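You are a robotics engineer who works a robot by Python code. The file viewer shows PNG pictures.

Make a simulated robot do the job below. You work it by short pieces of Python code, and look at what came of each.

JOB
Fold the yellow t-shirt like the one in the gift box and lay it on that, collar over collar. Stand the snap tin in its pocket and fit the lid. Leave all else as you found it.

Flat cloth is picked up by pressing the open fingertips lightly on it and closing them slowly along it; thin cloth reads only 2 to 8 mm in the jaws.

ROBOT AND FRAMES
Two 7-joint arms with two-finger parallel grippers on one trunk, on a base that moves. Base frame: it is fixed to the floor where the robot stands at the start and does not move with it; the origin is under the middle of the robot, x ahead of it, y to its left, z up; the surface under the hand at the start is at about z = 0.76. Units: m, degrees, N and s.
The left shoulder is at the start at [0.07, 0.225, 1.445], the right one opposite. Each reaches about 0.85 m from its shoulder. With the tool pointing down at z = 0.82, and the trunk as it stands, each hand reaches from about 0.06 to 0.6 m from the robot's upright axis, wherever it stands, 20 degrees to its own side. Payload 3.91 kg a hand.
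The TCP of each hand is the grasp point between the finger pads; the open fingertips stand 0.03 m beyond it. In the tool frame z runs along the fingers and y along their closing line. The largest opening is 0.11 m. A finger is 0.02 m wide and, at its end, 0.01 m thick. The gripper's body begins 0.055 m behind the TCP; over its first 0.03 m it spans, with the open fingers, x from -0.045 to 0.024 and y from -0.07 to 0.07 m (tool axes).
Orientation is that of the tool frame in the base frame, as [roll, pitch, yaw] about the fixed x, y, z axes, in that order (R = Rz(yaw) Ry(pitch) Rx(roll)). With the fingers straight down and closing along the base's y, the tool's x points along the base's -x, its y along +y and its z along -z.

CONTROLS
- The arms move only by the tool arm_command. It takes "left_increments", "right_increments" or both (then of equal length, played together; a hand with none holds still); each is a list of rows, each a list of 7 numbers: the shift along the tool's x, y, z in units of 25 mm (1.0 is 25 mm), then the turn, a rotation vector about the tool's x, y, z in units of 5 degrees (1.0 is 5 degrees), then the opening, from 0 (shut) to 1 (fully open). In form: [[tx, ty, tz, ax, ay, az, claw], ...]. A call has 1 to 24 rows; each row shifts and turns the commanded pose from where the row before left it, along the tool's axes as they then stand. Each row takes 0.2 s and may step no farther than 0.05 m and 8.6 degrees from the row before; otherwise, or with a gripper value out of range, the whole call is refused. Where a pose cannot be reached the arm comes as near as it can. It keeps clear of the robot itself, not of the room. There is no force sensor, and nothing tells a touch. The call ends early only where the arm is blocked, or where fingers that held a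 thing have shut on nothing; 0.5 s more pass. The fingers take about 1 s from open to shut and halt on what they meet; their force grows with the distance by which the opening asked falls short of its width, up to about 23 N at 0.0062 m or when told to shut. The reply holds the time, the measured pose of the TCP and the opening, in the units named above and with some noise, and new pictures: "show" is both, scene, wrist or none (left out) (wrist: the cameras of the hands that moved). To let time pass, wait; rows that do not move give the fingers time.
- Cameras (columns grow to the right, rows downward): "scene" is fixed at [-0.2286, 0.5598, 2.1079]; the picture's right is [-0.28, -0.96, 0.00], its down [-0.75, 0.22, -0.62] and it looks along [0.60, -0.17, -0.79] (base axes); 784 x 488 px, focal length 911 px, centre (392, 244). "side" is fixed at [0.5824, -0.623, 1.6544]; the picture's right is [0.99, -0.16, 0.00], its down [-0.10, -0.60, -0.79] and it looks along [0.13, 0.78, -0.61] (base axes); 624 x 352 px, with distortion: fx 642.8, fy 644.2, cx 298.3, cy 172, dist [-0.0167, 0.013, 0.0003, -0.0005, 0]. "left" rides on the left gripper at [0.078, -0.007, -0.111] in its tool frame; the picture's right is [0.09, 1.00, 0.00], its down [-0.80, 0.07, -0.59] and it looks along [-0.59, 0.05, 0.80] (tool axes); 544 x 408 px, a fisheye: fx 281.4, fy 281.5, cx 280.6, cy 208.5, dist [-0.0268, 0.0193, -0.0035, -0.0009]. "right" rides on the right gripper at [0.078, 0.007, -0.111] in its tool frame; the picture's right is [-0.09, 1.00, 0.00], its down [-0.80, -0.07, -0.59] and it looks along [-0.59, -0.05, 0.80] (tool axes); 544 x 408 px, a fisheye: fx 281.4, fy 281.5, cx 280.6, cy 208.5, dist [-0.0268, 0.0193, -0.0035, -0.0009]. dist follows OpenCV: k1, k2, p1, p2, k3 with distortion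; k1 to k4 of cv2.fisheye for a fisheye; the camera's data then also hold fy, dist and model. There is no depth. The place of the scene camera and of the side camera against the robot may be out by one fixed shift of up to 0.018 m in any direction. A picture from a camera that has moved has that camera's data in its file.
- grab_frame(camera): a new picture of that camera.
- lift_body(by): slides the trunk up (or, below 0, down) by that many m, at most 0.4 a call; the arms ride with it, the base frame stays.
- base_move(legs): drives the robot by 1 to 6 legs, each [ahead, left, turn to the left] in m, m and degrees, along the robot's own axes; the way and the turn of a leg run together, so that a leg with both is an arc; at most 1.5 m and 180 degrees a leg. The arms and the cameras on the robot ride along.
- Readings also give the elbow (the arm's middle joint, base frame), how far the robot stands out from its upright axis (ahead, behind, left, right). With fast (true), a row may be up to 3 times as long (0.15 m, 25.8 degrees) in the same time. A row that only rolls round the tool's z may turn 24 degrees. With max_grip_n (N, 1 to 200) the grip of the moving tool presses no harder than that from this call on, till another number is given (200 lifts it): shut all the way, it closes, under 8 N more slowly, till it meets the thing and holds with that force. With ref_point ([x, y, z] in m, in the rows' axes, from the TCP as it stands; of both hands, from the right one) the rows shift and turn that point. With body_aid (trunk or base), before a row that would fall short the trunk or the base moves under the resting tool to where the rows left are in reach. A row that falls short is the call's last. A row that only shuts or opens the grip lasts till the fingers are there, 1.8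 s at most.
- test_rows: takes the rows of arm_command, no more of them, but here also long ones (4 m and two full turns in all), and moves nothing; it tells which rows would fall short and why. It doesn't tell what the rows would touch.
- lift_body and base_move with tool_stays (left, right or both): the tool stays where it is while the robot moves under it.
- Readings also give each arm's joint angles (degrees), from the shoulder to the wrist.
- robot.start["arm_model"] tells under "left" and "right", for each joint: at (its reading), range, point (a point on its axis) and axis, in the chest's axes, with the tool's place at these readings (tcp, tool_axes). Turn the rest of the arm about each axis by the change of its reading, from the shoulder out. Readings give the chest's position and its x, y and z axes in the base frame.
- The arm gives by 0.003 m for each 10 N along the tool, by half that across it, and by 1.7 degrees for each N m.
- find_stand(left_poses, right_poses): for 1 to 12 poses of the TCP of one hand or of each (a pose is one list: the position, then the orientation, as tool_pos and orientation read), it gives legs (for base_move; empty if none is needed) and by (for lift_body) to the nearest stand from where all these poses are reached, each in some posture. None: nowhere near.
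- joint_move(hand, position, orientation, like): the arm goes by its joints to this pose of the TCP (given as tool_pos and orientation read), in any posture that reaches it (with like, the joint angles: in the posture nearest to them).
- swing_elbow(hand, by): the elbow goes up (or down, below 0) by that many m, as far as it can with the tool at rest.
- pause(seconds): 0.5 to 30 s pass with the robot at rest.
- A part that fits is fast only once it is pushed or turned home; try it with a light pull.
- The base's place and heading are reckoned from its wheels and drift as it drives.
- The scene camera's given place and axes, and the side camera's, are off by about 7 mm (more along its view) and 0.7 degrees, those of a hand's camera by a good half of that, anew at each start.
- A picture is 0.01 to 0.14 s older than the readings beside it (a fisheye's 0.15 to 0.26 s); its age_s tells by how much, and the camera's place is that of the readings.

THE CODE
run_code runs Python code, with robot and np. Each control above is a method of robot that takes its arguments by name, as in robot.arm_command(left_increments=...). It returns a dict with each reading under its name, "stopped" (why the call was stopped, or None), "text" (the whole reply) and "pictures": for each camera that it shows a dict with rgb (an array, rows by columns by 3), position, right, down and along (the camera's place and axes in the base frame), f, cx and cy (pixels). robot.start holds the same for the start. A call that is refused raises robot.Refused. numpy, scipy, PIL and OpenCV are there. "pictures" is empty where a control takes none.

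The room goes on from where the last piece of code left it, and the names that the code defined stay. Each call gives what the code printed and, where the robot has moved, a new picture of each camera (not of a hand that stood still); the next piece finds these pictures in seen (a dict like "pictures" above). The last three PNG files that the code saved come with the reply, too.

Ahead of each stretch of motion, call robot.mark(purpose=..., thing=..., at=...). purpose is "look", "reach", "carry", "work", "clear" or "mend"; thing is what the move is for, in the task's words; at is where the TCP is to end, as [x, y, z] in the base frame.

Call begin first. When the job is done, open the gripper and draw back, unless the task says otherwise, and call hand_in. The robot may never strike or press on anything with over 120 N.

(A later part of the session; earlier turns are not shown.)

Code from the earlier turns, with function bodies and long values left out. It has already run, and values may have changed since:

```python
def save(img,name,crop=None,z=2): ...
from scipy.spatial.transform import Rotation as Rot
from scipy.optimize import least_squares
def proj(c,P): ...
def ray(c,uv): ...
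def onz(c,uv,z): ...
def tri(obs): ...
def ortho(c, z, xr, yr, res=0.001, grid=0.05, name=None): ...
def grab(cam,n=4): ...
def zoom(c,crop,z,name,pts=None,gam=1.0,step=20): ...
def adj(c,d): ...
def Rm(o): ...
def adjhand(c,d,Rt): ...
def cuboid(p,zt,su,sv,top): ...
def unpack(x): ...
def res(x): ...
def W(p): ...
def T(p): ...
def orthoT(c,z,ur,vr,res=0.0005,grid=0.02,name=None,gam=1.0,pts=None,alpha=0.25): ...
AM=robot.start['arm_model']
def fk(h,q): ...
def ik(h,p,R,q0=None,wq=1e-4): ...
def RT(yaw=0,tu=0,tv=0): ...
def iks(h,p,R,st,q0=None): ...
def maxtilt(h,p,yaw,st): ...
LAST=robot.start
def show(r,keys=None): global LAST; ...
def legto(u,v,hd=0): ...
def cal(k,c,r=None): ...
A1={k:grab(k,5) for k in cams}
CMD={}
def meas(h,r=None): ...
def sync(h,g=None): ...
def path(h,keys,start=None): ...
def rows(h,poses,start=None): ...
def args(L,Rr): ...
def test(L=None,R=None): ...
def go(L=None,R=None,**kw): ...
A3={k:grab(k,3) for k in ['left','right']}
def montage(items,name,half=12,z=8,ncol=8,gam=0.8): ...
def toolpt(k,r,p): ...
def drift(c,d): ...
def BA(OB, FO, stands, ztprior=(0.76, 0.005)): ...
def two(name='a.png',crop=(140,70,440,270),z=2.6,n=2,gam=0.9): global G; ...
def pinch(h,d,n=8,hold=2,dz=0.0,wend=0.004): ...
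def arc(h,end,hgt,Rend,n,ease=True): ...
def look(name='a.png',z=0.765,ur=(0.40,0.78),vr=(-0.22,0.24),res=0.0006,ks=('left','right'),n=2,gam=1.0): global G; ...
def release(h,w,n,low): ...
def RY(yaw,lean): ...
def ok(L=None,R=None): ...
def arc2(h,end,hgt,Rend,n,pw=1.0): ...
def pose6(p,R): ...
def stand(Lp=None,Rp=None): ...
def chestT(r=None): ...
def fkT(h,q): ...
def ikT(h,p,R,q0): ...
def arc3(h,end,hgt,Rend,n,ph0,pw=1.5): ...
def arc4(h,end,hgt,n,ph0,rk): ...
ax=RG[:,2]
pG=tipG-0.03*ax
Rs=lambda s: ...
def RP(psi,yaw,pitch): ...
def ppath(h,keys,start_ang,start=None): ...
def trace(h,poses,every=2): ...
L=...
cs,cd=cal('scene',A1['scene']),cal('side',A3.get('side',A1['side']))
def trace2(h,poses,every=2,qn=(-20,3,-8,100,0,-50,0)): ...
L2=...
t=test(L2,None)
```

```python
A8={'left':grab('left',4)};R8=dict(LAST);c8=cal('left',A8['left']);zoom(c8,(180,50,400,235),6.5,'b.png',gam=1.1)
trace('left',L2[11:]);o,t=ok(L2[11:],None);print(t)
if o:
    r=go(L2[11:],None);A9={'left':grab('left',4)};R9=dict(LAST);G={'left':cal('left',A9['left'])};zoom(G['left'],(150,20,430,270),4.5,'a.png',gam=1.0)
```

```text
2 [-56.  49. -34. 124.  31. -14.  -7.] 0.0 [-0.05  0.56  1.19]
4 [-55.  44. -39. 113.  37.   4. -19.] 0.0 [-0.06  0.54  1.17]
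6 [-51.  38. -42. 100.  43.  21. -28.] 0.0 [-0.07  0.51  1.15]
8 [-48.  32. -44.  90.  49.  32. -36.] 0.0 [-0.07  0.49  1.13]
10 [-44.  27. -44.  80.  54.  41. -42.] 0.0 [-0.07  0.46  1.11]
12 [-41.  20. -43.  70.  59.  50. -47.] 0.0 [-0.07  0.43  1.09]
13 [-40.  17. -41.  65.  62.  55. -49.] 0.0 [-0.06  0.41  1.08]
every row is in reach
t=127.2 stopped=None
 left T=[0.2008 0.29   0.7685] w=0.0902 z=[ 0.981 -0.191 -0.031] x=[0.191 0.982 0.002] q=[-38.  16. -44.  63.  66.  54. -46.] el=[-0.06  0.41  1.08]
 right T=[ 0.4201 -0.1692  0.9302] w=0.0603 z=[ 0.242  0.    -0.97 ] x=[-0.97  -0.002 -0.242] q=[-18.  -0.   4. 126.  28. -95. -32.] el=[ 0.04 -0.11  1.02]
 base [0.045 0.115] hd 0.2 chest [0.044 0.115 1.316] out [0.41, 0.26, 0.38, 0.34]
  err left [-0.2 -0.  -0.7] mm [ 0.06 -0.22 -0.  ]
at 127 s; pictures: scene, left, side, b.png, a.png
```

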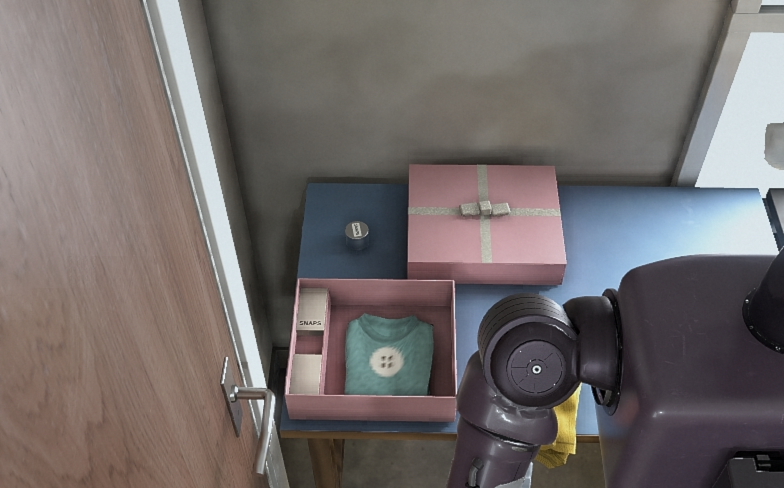

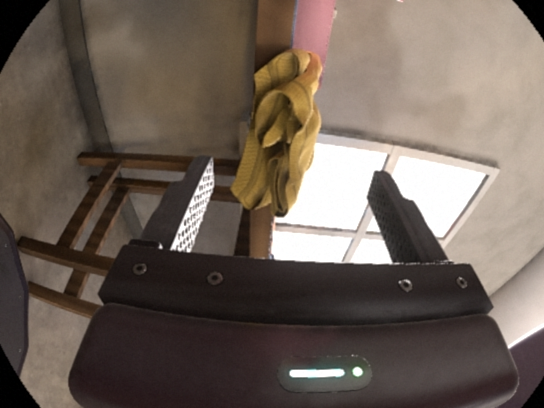

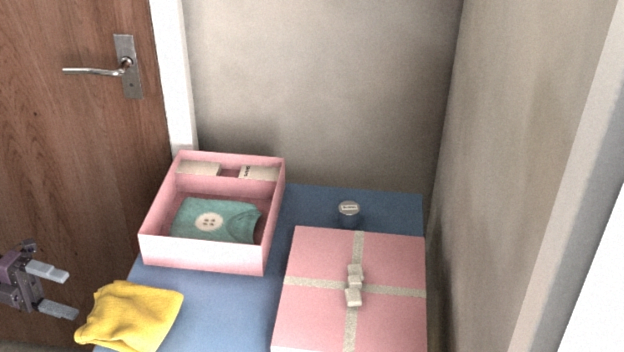

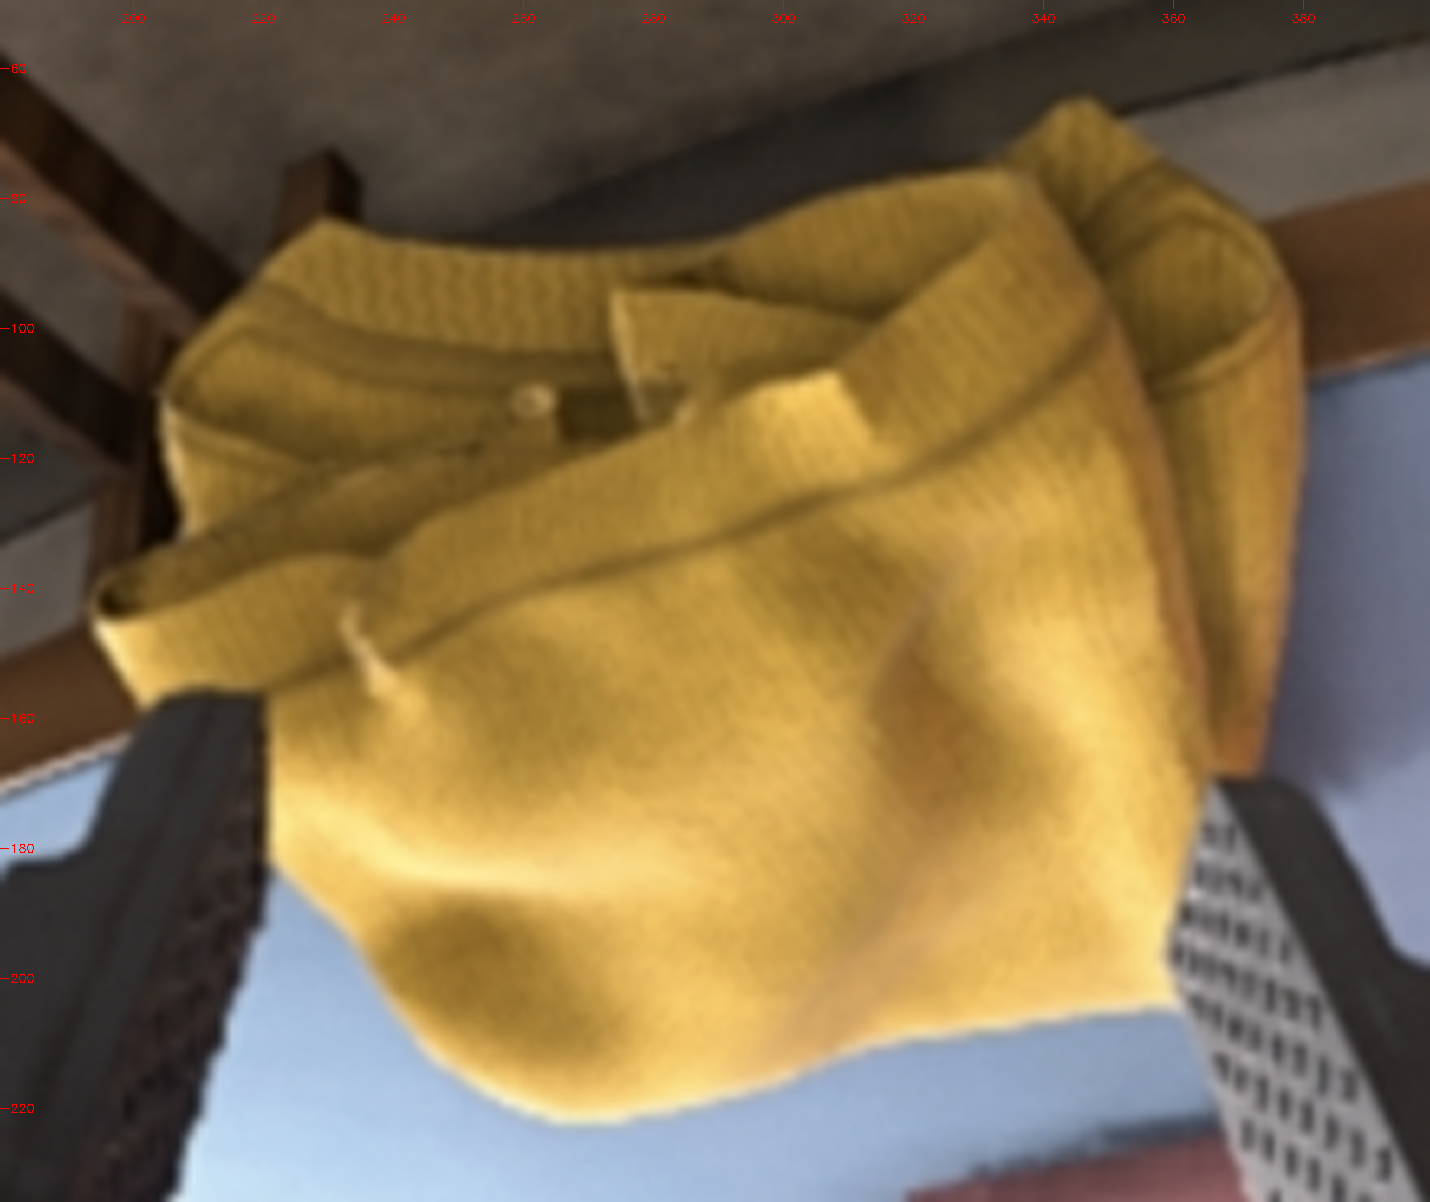

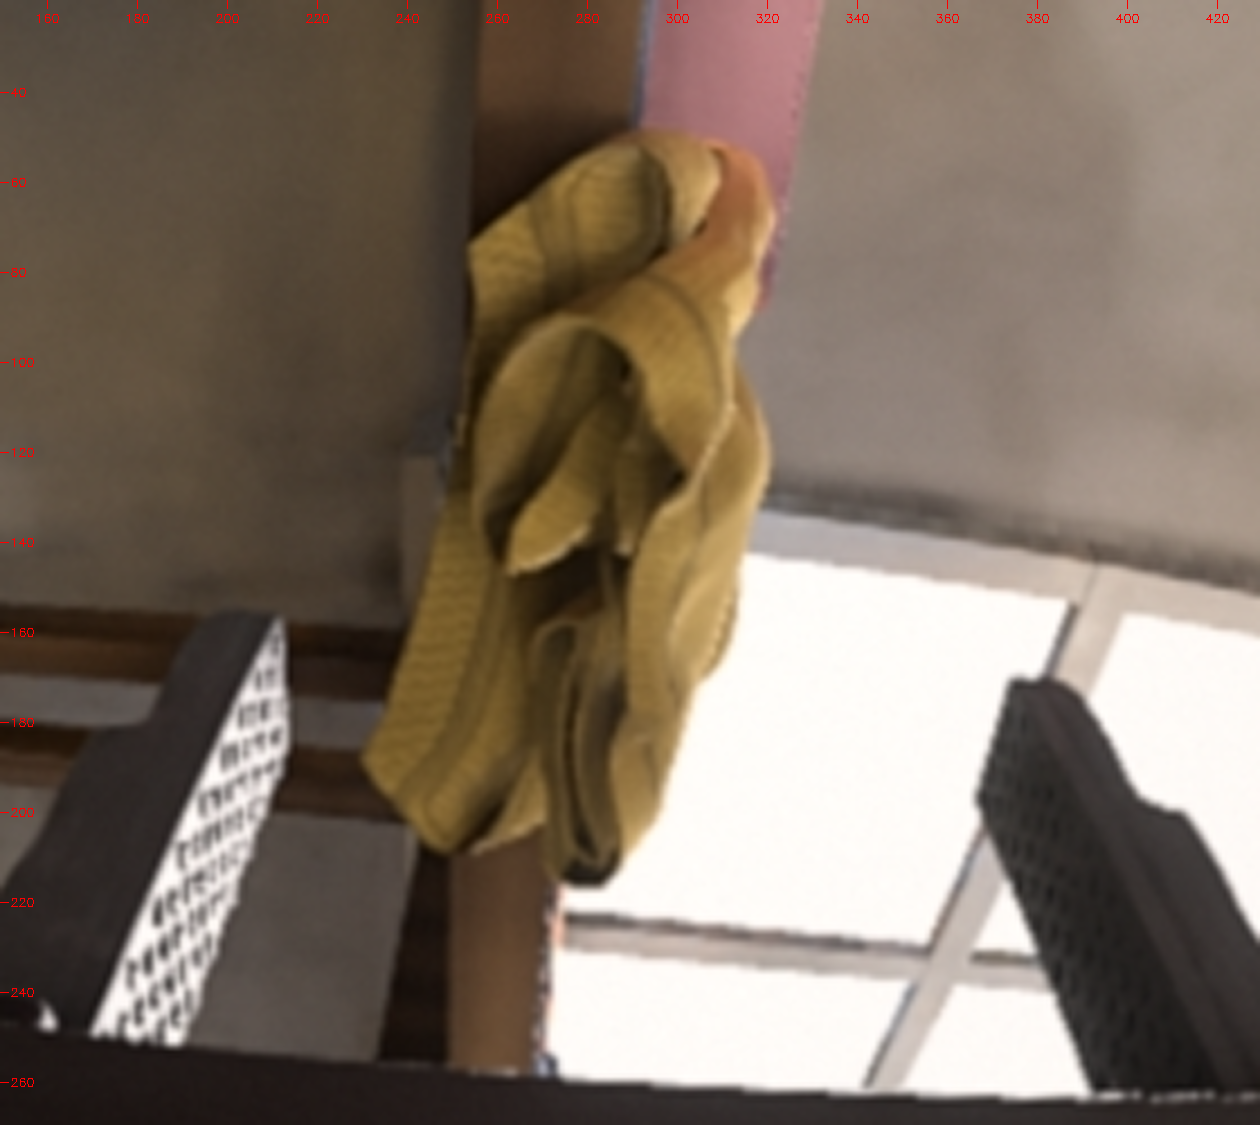

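```python
c9=G['left']
for n,a,b in [('colR',(229,83),(229.5,189)),('colL',(346,64),(253.5,73.5)),('flapL',(274,94),(263,147)),('hemR',(194,143),(279,216)),('flapR',(263,110),(269,160)),('shR',(205,110),(252,209)),('hemL',(337,77),(279,90))]:
    p,e=tri([(c8,a),(c9,b)]);print(n,T(p),e)
# table edge: top edge seen in both views
for c,uvs in[(c8,[(381,108),(399,104),(180,171),(198,164)]),(c9,[(291,40),(272,230),(269,255)])]:
    for uv in uvs:
        d=T(ray(c,uv));o=T(c['position']);print(np.round(o+d*(0.31-o[0])/d[0],4))
```

```text
colR [0.2702 0.2323 0.7219] [array([-0.5, -0.1]), array([ 0.1, -0.5])]
colL [0.2803 0.3239 0.7379] [array([1.1, 0.2]), array([-0.4,  1.1])]
flapL [0.2779 0.2688 0.7466] [array([0.7, 0.1]), array([-0.2,  0.7])]
hemR [0.2771 0.1964 0.7637] [array([0.2, 0.1]), array([-0. ,  0.2])]
flapR [0.2834 0.2549 0.7517] [array([-1.3, -0.3]), array([ 0.4, -1.3])]
shR [0.2708 0.2099 0.74  ] [array([-0.1, -0. ]), array([ 0. , -0.1])]
hemL [0.2736 0.3163 0.7549] [array([1.3, 0.2]), array([-0.5,  1.2])]
[0.31   0.3375 0.7607]
[0.31   0.3513 0.761 ]
[0.31   0.1473 0.7602]
[0.31   0.1714 0.7601]
[0.31   0.3422 0.7596]
[0.31   0.1339 0.7584]
[0.31   0.0813 0.7573]
at 127 s; pictures: none, as the robot has not moved
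```

```python
tipG=np.array([0.3055,0.2655,0.760]);pG=tipG-0.03*ax
L=path('left',[(3,pG-0.06*ax+[0,0,-0.001],None,0.104),(9,pG,None,None),(13,pG-0.001*ax,None,0.055),(19,pG-0.006*ax+[0,0,0.006],None,0.008),(20,None,None,0.0),(22,None,None,0.0)])
o,t=ok(L,None);print(t)
if o:
    robot.mark(purpose='reach',thing='collar end of the folded yellow t-shirt',at=W(pG).tolist())
    r=go(L[:9],None);G={'left':cal('left',grab('left',3))};zoom(G['left'],(150,0,430,270),4.2,'a.png',gam=1.0)
```

```text
every row is in reach
t=129.4 stopped=None
 left T=[0.2761 0.2717 0.7606] w=0.1042 z=[ 0.981 -0.191 -0.031] x=[0.191 0.982 0.002] q=[-30.  18. -47.  65.  60.  46. -51.] el=[-0.02  0.42  1.06]
 right T=[ 0.4204 -0.1691  0.9301] w=0.0603 z=[ 0.24   0.    -0.971] x=[-0.971 -0.002 -0.24 ] q=[-18.  -0.   4. 126.  28. -95. -32.] el=[ 0.04 -0.11  1.02]
 base [0.045 0.115] hd 0.2 chest [0.044 0.115 1.316] out [0.41, 0.26, 0.38, 0.34]
  err left [-0.   0.5 -0.4] mm [ 0.06 -0.22 -0.  ]
at 129 s; pictures: scene, left, side, a.png
```

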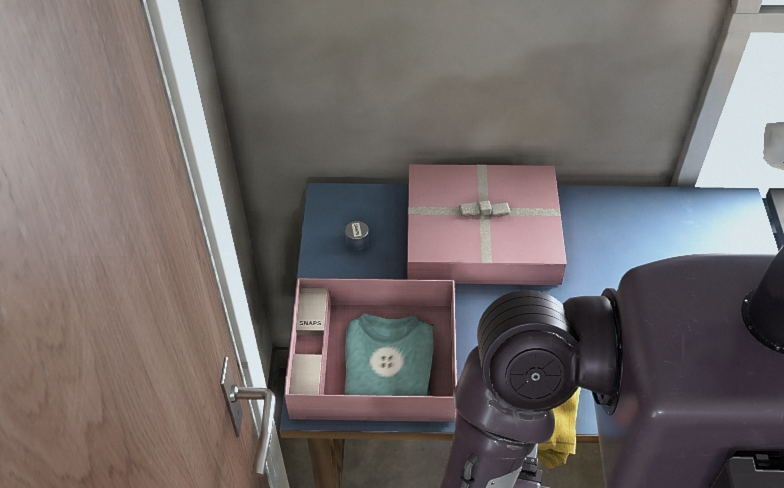

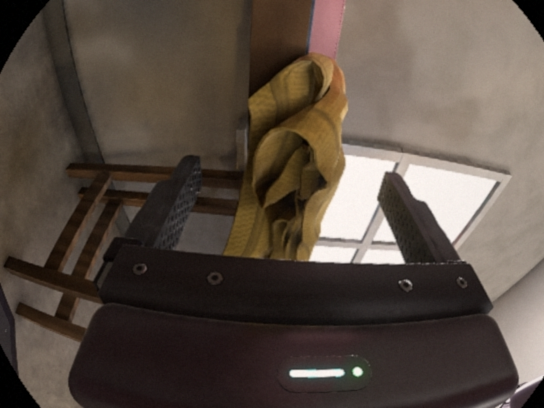

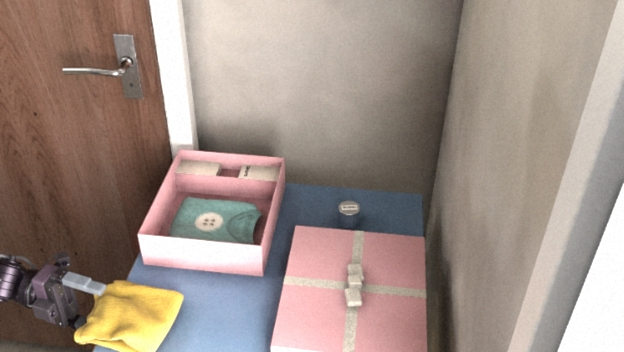

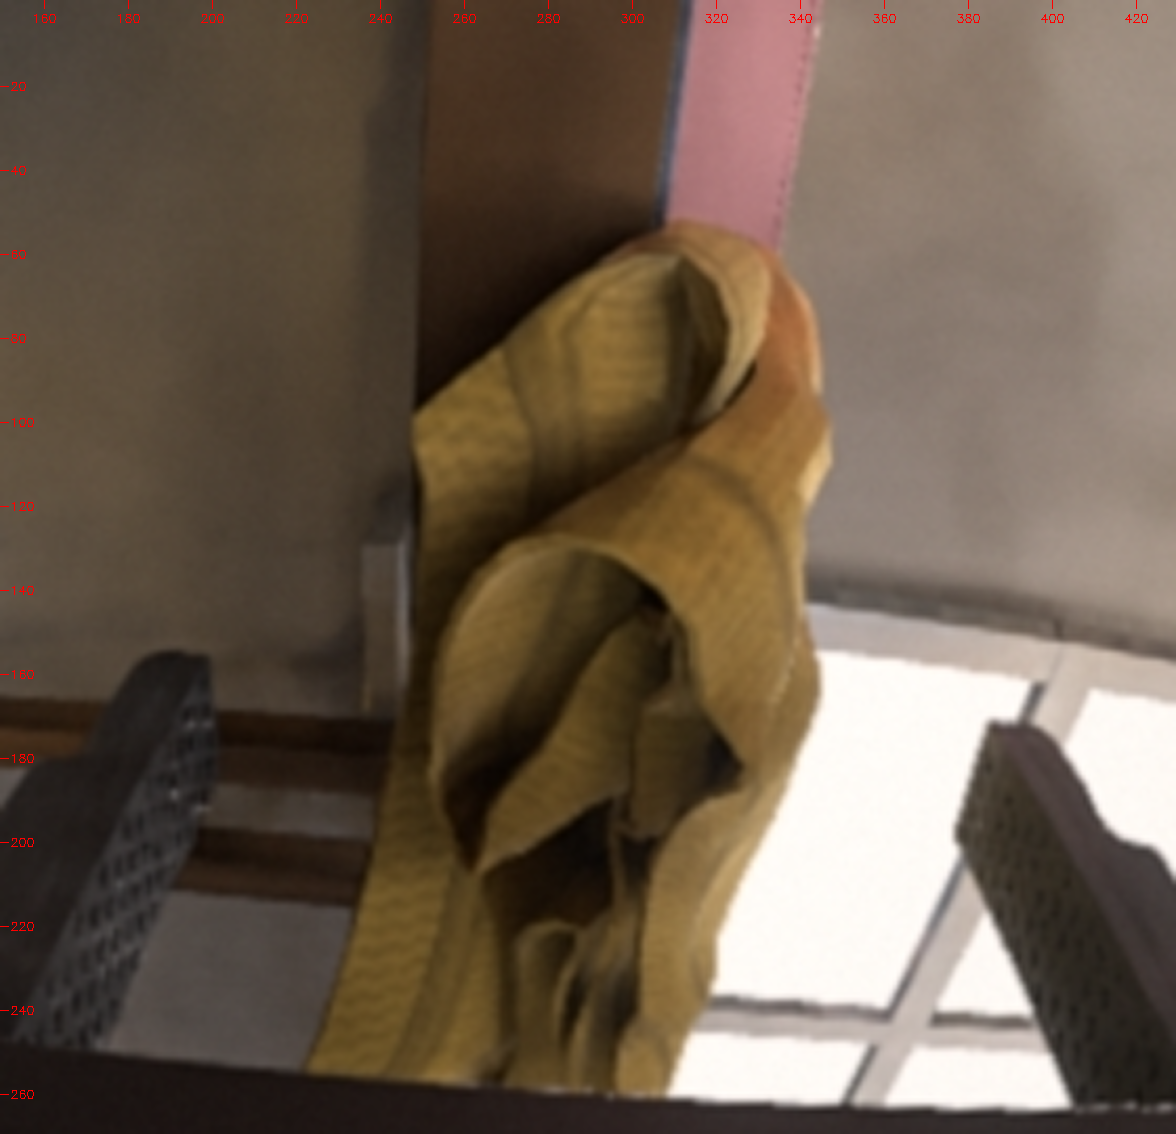

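```python
cA=G['left']
for n,obs in [('notchL',[(c8,(308,107)),(c9,(302,126)),(cA,(326,187))]),('creaseR',[(c8,(240,133)),(c9,(287,184))]),('flapL',[(c8,(274,94)),(c9,(263,147)),(cA,(264,207))]),('colL',[(c8,(346,64)),(c9,(253.5,73.5)),(cA,(248,99))])]:
    p,e=tri(obs);print(n,T(p),e)
for uv in[(244,190),(240,215),(234,235)]:
    d=T(ray(cA,uv));o=T(cA['position']);print('collar edge at v=.268',np.round(o+d*(0.268-o[1])/d[1],4))
for uv in[(306,205),(304,215),(303,230)]:
    d=T(ray(cA,uv));o=T(cA['position']);print('hem edge at v=.268',np.round(o+d*(0.268-o[1])/d[1],4))
for uv in[(275,122),(285,116),(265,124)]:
    d=T(ray(c8,uv));o=T(c8['position']);print('c8 hem edge at z=.768',np.round(o+d*(0.768-o[2])/d[2],4))
```

```text
notchL [0.2723 0.2925 0.7721] [array([-1.8, -1. ]), array([-0.2,  0.8]), array([ 1.9, -3.9])]
creaseR [0.2798 0.2364 0.7677] [array([-2.8, -0.7]), array([ 0.7, -2.5])]
flapL [0.2781 0.2686 0.7463] [array([0.6, 0.1]), array([-0.7,  0.7]), array([ 0.8, -0.2])]
colL [0.2802 0.3238 0.7378] [array([0.9, 0.1]), array([-0.6,  1.3]), array([ 0.6, -0.8])]
collar edge at v=.268 [0.2892 0.268  0.7345]
collar edge at v=.268 [0.272 0.268 0.735]
collar edge at v=.268 [0.26  0.268 0.734]
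hem edge at v=.268 [0.2823 0.268  0.7665]
hem edge at v=.268 [0.2756 0.268  0.7654]
hem edge at v=.268 [0.2663 0.268  0.7649]
c8 hem edge at z=.768 [0.2827 0.2656 0.768 ]
c8 hem edge at z=.768 [0.28   0.2745 0.768 ]
c8 hem edge at z=.768 [0.2812 0.2586 0.768 ]
at 129 s; pictures: none, as the robot has not moved
```

```python
L=path('left',[(4,pG,None,0.056),(10,pG-0.004*ax+[0,0,0.006],None,0.010),(11,None,None,0.0),(13,None,None,0.0)])
robot.mark(purpose='work',thing='grip the collar end of the folded yellow t-shirt',at=W(L[-1][0]).tolist())
r=go(L,None);G={k:cal(k,grab(k,3)) for k in('left','side')};zoom(G['left'],(150,0,430,270),4.2,'a.png',gam=0.9);zoom(G['side'],(20,240,210,352),7,'b.png',gam=1.5)
```

```text
t=133.6 stopped=None
 left T=[0.2719 0.2717 0.767 ] w=0.0051 z=[ 0.981 -0.191 -0.037] x=[0.191 0.982 0.   ] q=[-31.  19. -48.  68.  60.  45. -52.] el=[-0.02  0.42  1.06]
 right T=[ 0.4204 -0.1691  0.9301] w=0.0603 z=[ 0.24   0.    -0.971] x=[-0.971 -0.002 -0.24 ] q=[-18.  -0.   4. 126.  28. -95. -32.] el=[ 0.04 -0.11  1.02]
 base [0.045 0.115] hd 0.2 chest [0.044 0.115 1.316] out [0.41, 0.26, 0.39, 0.34]
  err left [-0.3 -0.3 -0.2] mm [ 0.02  0.1  -0.  ]
at 134 s; pictures: scene, left, side, a.png, b.png
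```

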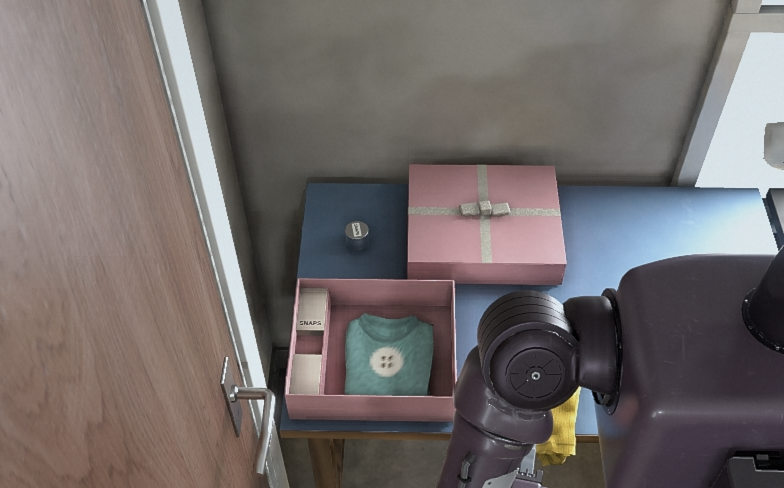

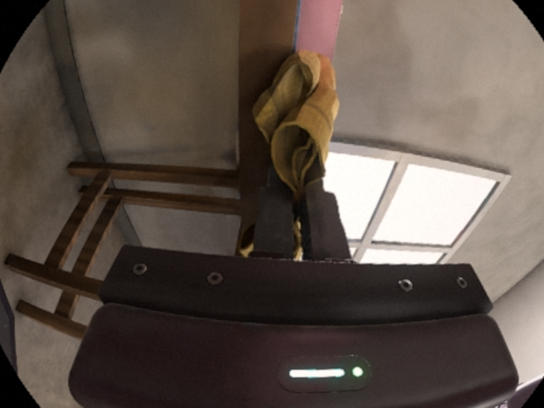

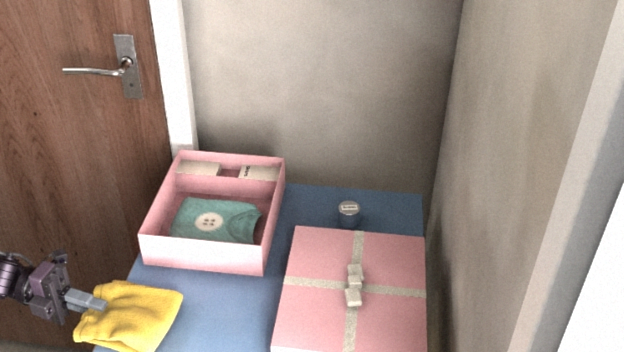

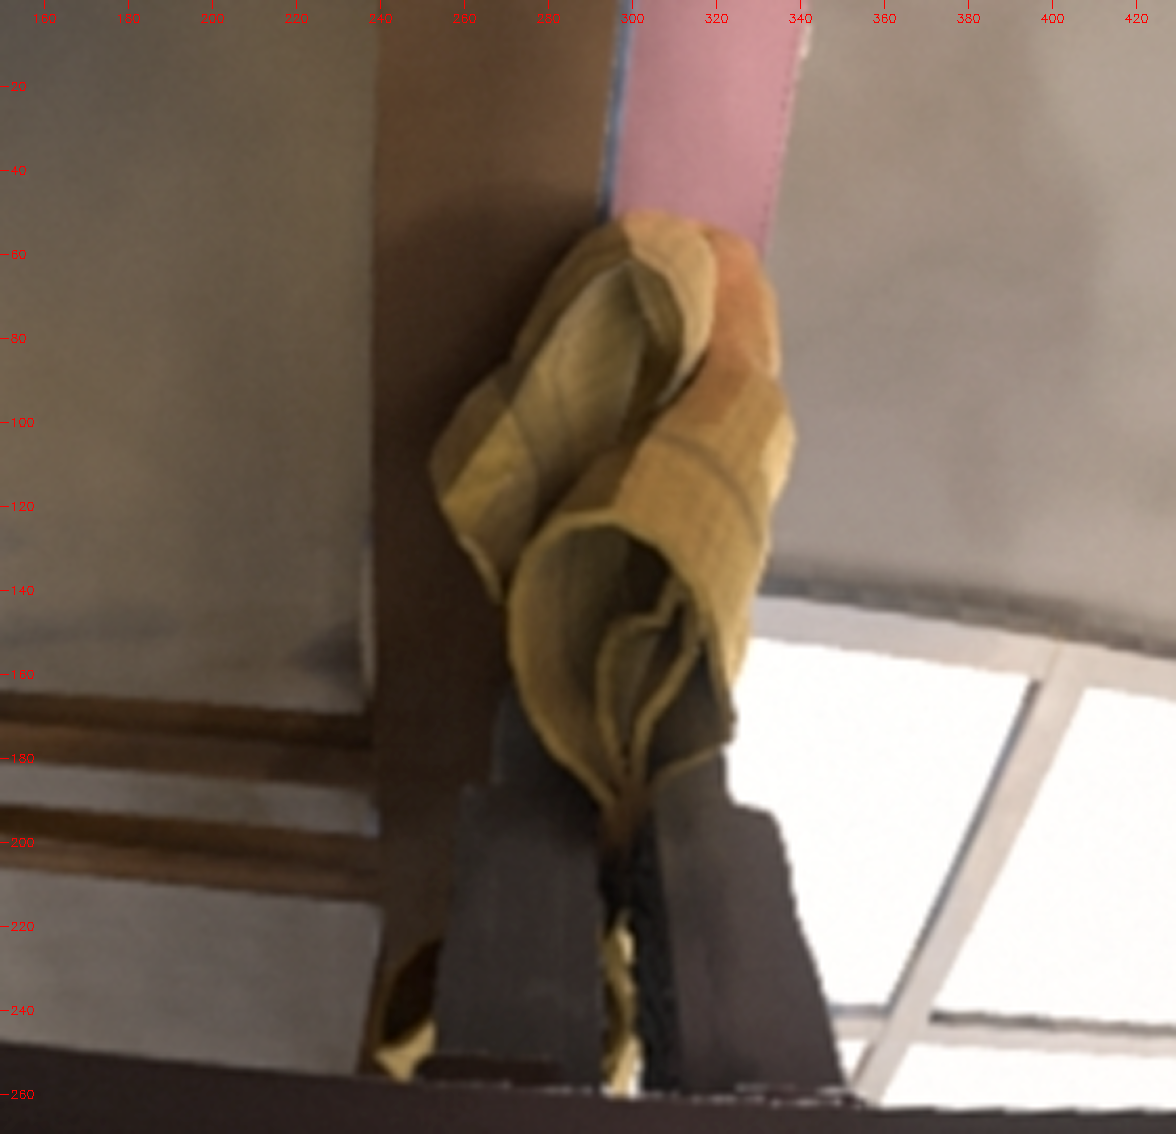

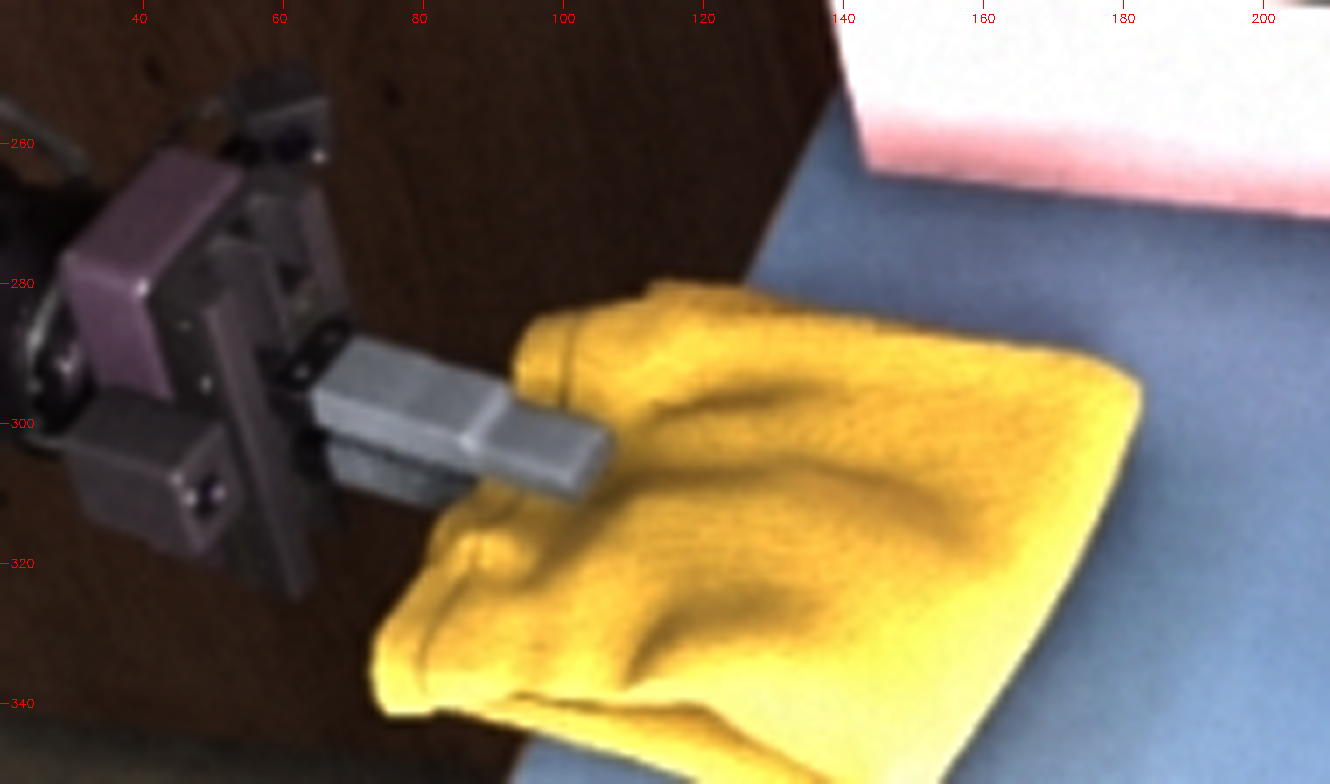

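```python
def tp(tip,R): return np.array(tip,float)-0.03*R[:,2],R
tests={'hang':tp((0.39,0.495,0.99),RT(-90,10)),'touch':tp((0.375,0.495,0.915),RT(-90,0)),'mid':tp((0.44,0.495,0.875),RT(-90,-15)),'end':tp((0.49,0.495,0.81),RT(-90,-30)),
'tin':tp((0.709,0.563,0.775),RT(-90)),'pocket':tp((0.445,0.63,0.815),RT(-90)),'lid':tp((0.733,0.327,0.823),RT(-90)),'lidup':tp((0.446,0.522,0.92),RT(-90))}
for st in[(0.045,0.115,0,1.316),(0.045,0.115,0,1.36),(0.08,0.20,0,1.36),(0.12,0.22,0,1.36),(0.10,0.22,0,1.40),(0.12,0.22,0,1.42)]:
    print(st)
    for n,(p,R) in tests.items():
        c=np.array([st[0],st[1],st[3]]);m=AM['left'];lo,hi=np.array(m['range']).T
        def f(x):
            pp,RR,_=fk('left',x);return np.r_[pp+c-p,0.2*Rot.from_matrix(RR@R.T).as_rotvec(),1e-3*np.radians(x[[1,4]]-[3,0])]
        s=least_squares(f,[0,3,0,90,0,-90,-90],bounds=(lo+2,hi-2));print('   %-7s'%n,np.round(s.x),round(np.linalg.norm(s.fun[:6]),4))
```

```text
(0.045, 0.115, 0, 1.316)
   hang    [  -5.  -10.   34.  134.    0. -113. -126.] 0.0097
   touch   [ -10.   -4.   29.  122.    3. -112. -122.] 0.0
   mid     [   4.    7.   19.   97.    0. -113. -110.] 0.0165
   end     [  26.   12.    9.   56.   -1. -112. -104.] 0.0
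   tin     [  57.   17.   11.    7.   -0.  -58. -111.] 0.0419
   pocket  [   9.    8.   41.   82.   -0.  -94. -131.] 0.0
   lid     [ 62.  -1.  -0.   7.  -0. -67. -89.] 0.014
   lidup   [   4.    2.   29.  108.    0. -113. -119.] 0.0
(0.045, 0.115, 0, 1.36)
   hang    [  -8.  -10.   33.  129.    5. -108. -129.] 0.0
   touch   [ -12.   -6.   29.  117.    3. -105. -122.] 0.0
   mid     [   5.    7.   19.   90.   -1. -111. -109.] 0.0
   end     [  29.   12.    7.   44.    0. -104. -105.] 0.0
   tin     [  53.   17.   12.    7.   -0.  -52. -111.] 0.0593
   pocket  [   9.    8.   40.   75.    0.  -87. -131.] 0.0
   lid     [ 58.  -1.  -0.   7.  -0. -60. -89.] 0.0288
   lidup   [   2.    1.   29.  104.    0. -106. -119.] 0.0
(0.08, 0.2, 0, 1.36)
   hang    [ -26.  -10.   15.  140.    7. -103. -115.] 0.0
   touch   [ -26.   -6.   14.  128.    4. -101. -109.] 0.0
   mid     [  -5.    2.   10.  102.    0. -112. -100.] 0.0
   end     [  17.    5.    5.   63.   -0. -110.  -97.] 0.0
   tin     [  52.   11.    8.    7.   -0.  -57. -104.] 0.0193
   pocket  [  -3.   -2.   35.   92.   -0.  -89. -125.] 0.0
   lid     [ 57.  -8.  -5.   7.  -0. -63. -81.] 0.0101
   lidup   [ -11.   -3.   17.  116.    2. -106. -109.] 0.0
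(0.12, 0.22, 0, 1.36)
   hang    [ -28.   39.  -17.  142.   82. -108. -133.] 0.0095
   touch   [ -36.   -7.   11.  134.    4.  -97. -107.] 0.0
   mid     [ -13.    1.    8.  109.    1. -112.  -98.] 0.0
   end     [   8.    3.    4.   74.   -0. -112.  -95.] 0.0
   tin     [  39.    8.   10.   29.    1.  -69. -104.] 0.0
   pocket  [ -10.   -7.   35.  100.    0.  -89. -126.] 0.0
   lid     [ 41.  -8.  -9.  34.  -2. -76. -76.] 0.0
   lidup   [ -19.   -5.   15.  124.    3. -104. -108.] 0.0
(0.1, 0.22, 0, 1.4)
   hang    [ -35.  -11.   11.  139.    6.  -93. -112.] 0.0
   touch   [ -32.   -7.   11.  125.    3.  -93. -105.] 0.0
   mid     [  -9.    1.    7.  100.    1. -106.  -98.] 0.0
   end     [  14.    4.    4.   60.   -0. -104.  -95.] 0.0
   tin     [  49.    9.    8.    7.   -0.  -53. -102.] 0.0217
   pocket  [  -6.   -4.   34.   90.   -1.  -83. -123.] 0.0
   lid     [ 53.  -9.  -7.   7.  -0. -58. -78.] 0.015
   lidup   [ -17.   -4.   14.  115.    2.  -98. -107.] 0.0
(0.12, 0.22, 0, 1.42)
   hang    [ -40.  -15.   12.  139.    6.  -87. -116.] 0.0
   touch   [ -36.   -9.   12.  125.    2.  -88. -107.] 0.0
   mid     [ -12.    0.    7.  100.    1. -102.  -98.] 0.0
   end     [  11.    3.    4.   60.   -0. -102.  -95.] 0.0
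   tin     [  46.    9.    9.    7.   -0.  -51. -103.] 0.0192
   pocket  [  -8.   -6.   35.   89.   -1.  -79. -125.] 0.0
   lid     [ 51.  -9.  -7.   7.  -0. -57. -78.] 0.0107
   lidup   [ -20.   -6.   15.  115.    2.  -94. -108.] 0.0
at 134 s; pictures: none, as the robot has not moved
```

```python
p,R,g=CMD['left'];tip0=p+0.03*R[:,2];a=np.array([np.cos(np.radians(11)),-np.sin(np.radians(11)),0]);F=tip0+0.122*a
L=[]
n=18
for i in range(1,n+1):
    s=i/n;s=0.6*s+0.4*(3*s*s-2*s**3);ph=np.radians(84*s);rr=0.122+0.012*s
    tip=F-rr*np.cos(ph)*a+[0,0,rr*np.sin(ph)];Rn=RP(-11,-90,88-78*s);L.append((tip-0.03*Rn[:,2],Rn,0.0))
trace('left',L);t=test(L,None)
```

```text
2 [-34.  27. -51.  81.  57.  32. -58.] 0.0 [-0.03  0.46  1.08]
4 [-37.  35. -53.  96.  54.  19. -64.] 0.0 [-0.03  0.5   1.1 ]
6 [-39.  42. -52. 110.  50.   4. -70.] 0.0 [-0.03  0.53  1.13]
8 [-39.  46. -50. 122.  47. -14. -73.] 0.0 [-0.02  0.54  1.14]
10 [-36.  48. -47. 131.  42. -34. -75.] 0.0 [-0.    0.55  1.14]
12 [-31.  46. -40. 135.  29. -55. -70.] 0.0 [0.01 0.54 1.12]
14 [-32.  26. -24. 135.   8. -73. -74.] 0.0 [-0.02  0.46  1.07]
16 [-24.  14. -20. 131.   5. -88. -82.] 0.0 [0.01 0.4  1.04]
18 [-16.   9. -20. 126.   4. -98. -84.] 0.0 [0.04 0.38 1.03]
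left_increments 18 max step 0.015 m 5.2 deg
every row is in reach
at 134 s; pictures: scene, side
```

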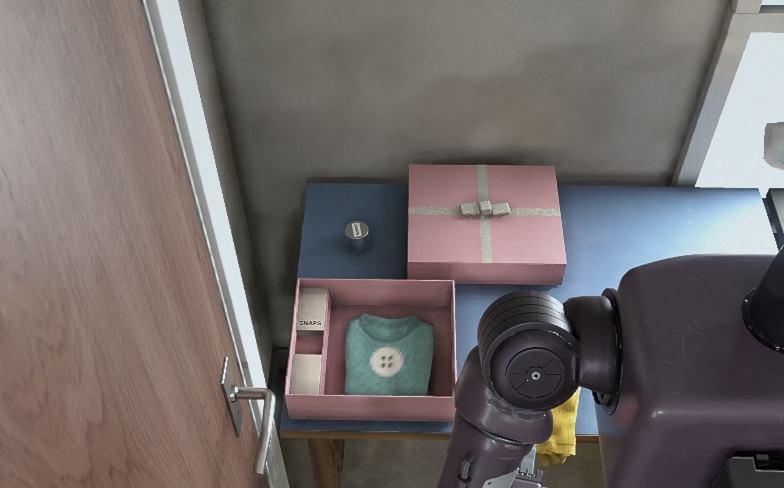

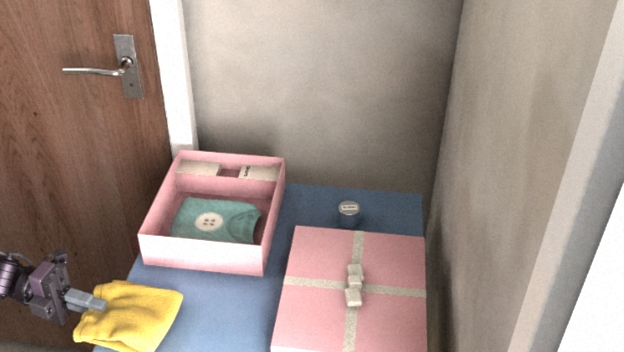

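```python
robot.mark(purpose='carry',thing='folded yellow t-shirt, to the gift box',at=W(L[-1][0]).tolist())
r=go(L[:6],None);G={k:cal(k,grab(k,3)) for k in('left','side')};zoom(G['left'],(150,0,430,270),4.2,'a.png',gam=0.9);zoom(G['side'],(20,220,210,352),7,'b.png',gam=1.4)
```

```text
t=135.4 stopped=None
 left T=[0.2835 0.2702 0.8325] w=0.0051 z=[ 0.884 -0.172 -0.435] x=[ 0.189  0.982 -0.003] q=[-38.  42. -54. 109.  52.   3. -69.] el=[-0.02  0.53  1.12]
 right T=[ 0.4204 -0.1687  0.9302] w=0.0603 z=[ 0.24   0.    -0.971] x=[-0.971 -0.002 -0.24 ] q=[-18.  -0.   4. 126.  28. -94. -32.] el=[ 0.04 -0.11  1.02]
 base [0.045 0.115] hd 0.2 chest [0.044 0.115 1.316] out [0.41, 0.26, 0.49, 0.34]
  err left [-0.   0.4 -0.8] mm [-0.18  0.15  0.1 ]
at 136 s; pictures: scene, left, side, a.png, b.png
```

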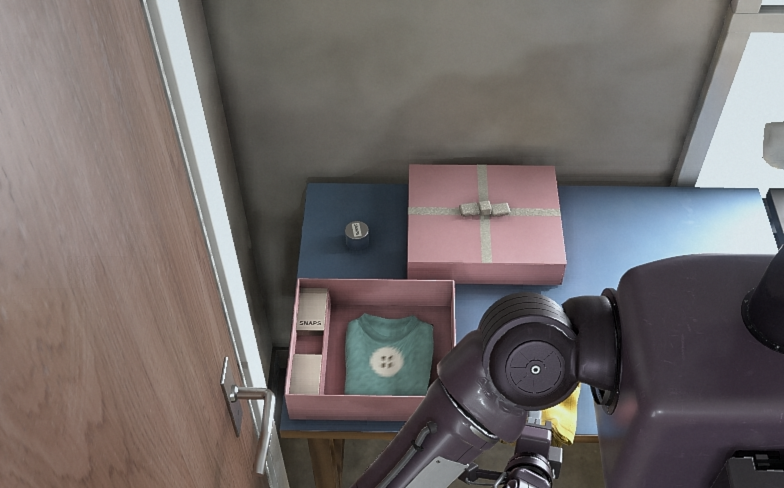

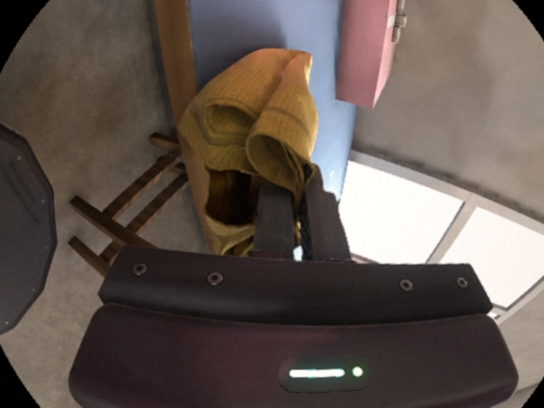

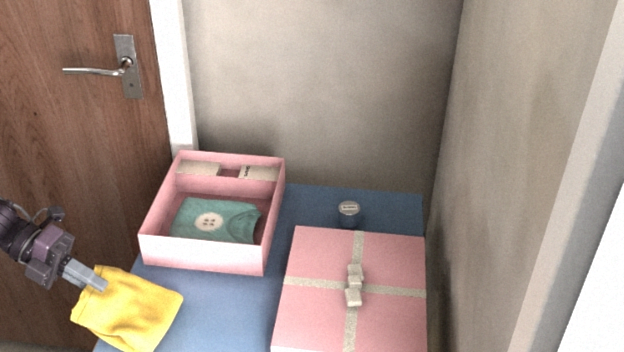

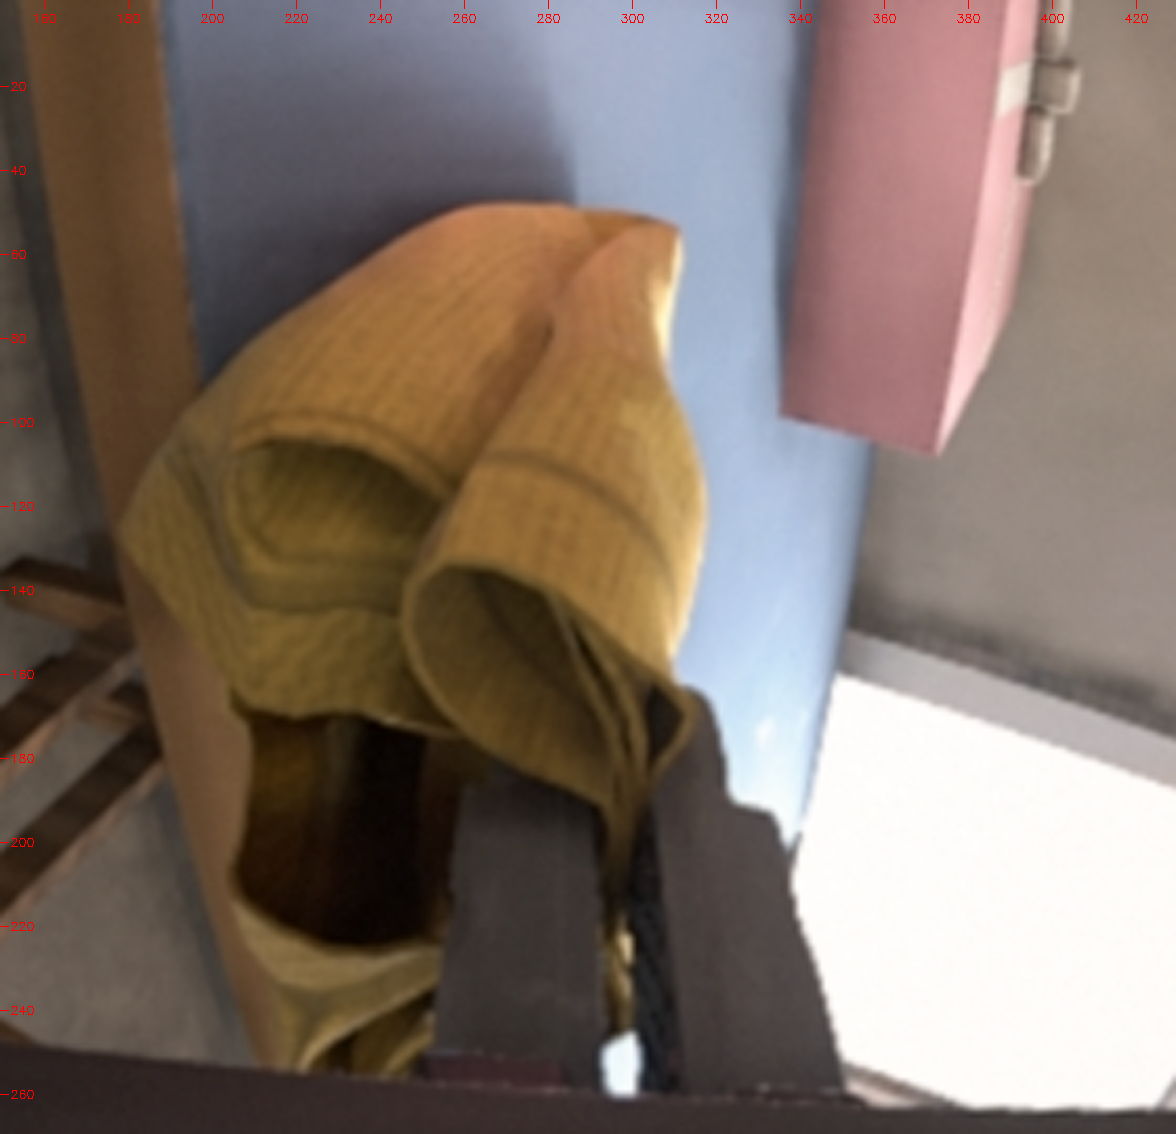

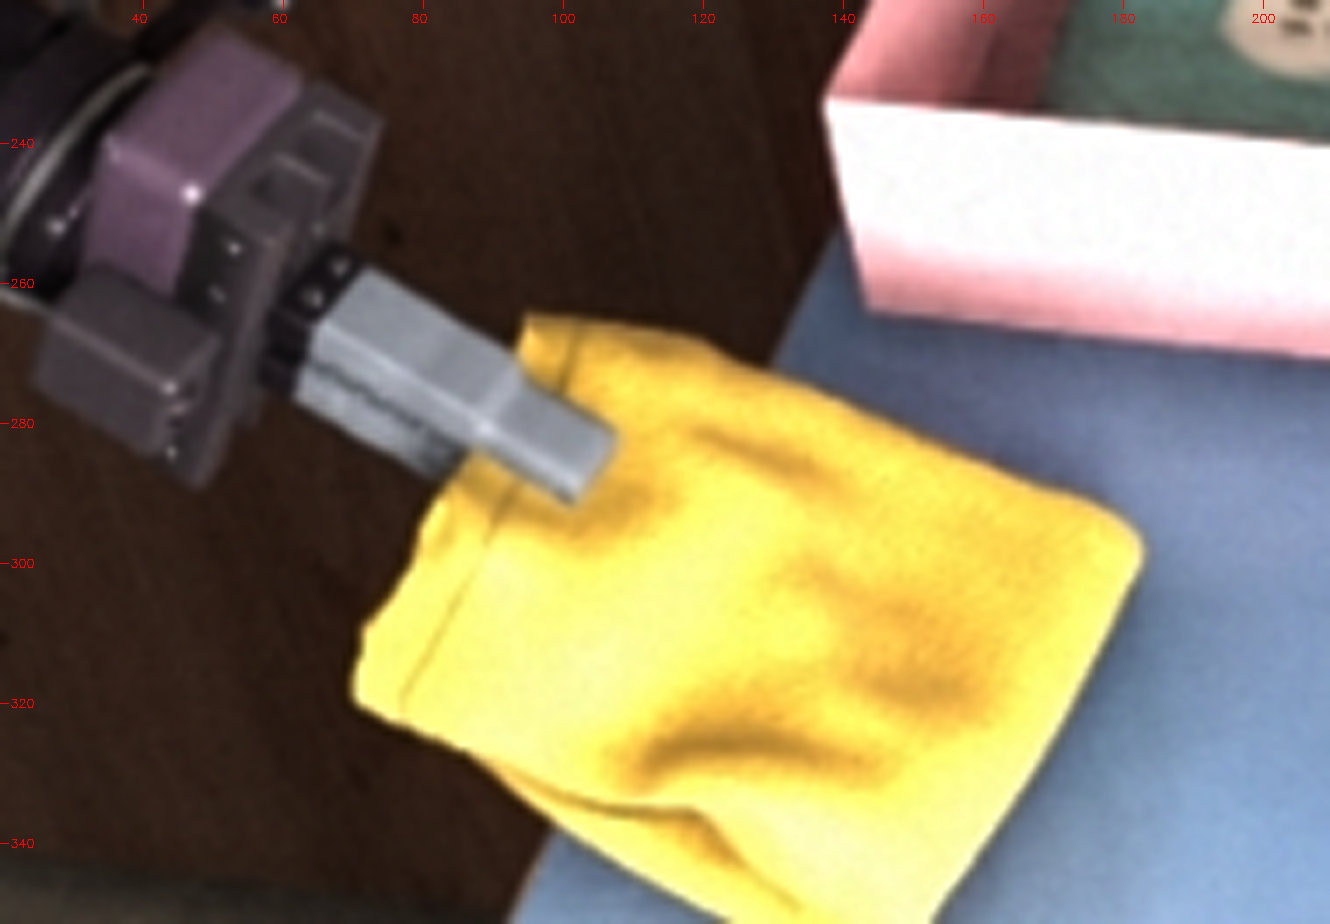

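```python
import inspect
print(len(L)); print(np.round(np.array(L[6:]),3))
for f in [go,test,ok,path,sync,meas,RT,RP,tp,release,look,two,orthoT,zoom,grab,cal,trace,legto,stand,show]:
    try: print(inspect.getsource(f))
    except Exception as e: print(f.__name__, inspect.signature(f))
print(CMD)
```

```text
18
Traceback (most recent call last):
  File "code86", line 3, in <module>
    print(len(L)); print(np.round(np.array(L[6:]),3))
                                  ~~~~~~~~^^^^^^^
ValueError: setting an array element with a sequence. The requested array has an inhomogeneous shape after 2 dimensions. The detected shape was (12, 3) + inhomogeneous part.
at 136 s; pictures: none, as the robot has not moved
```

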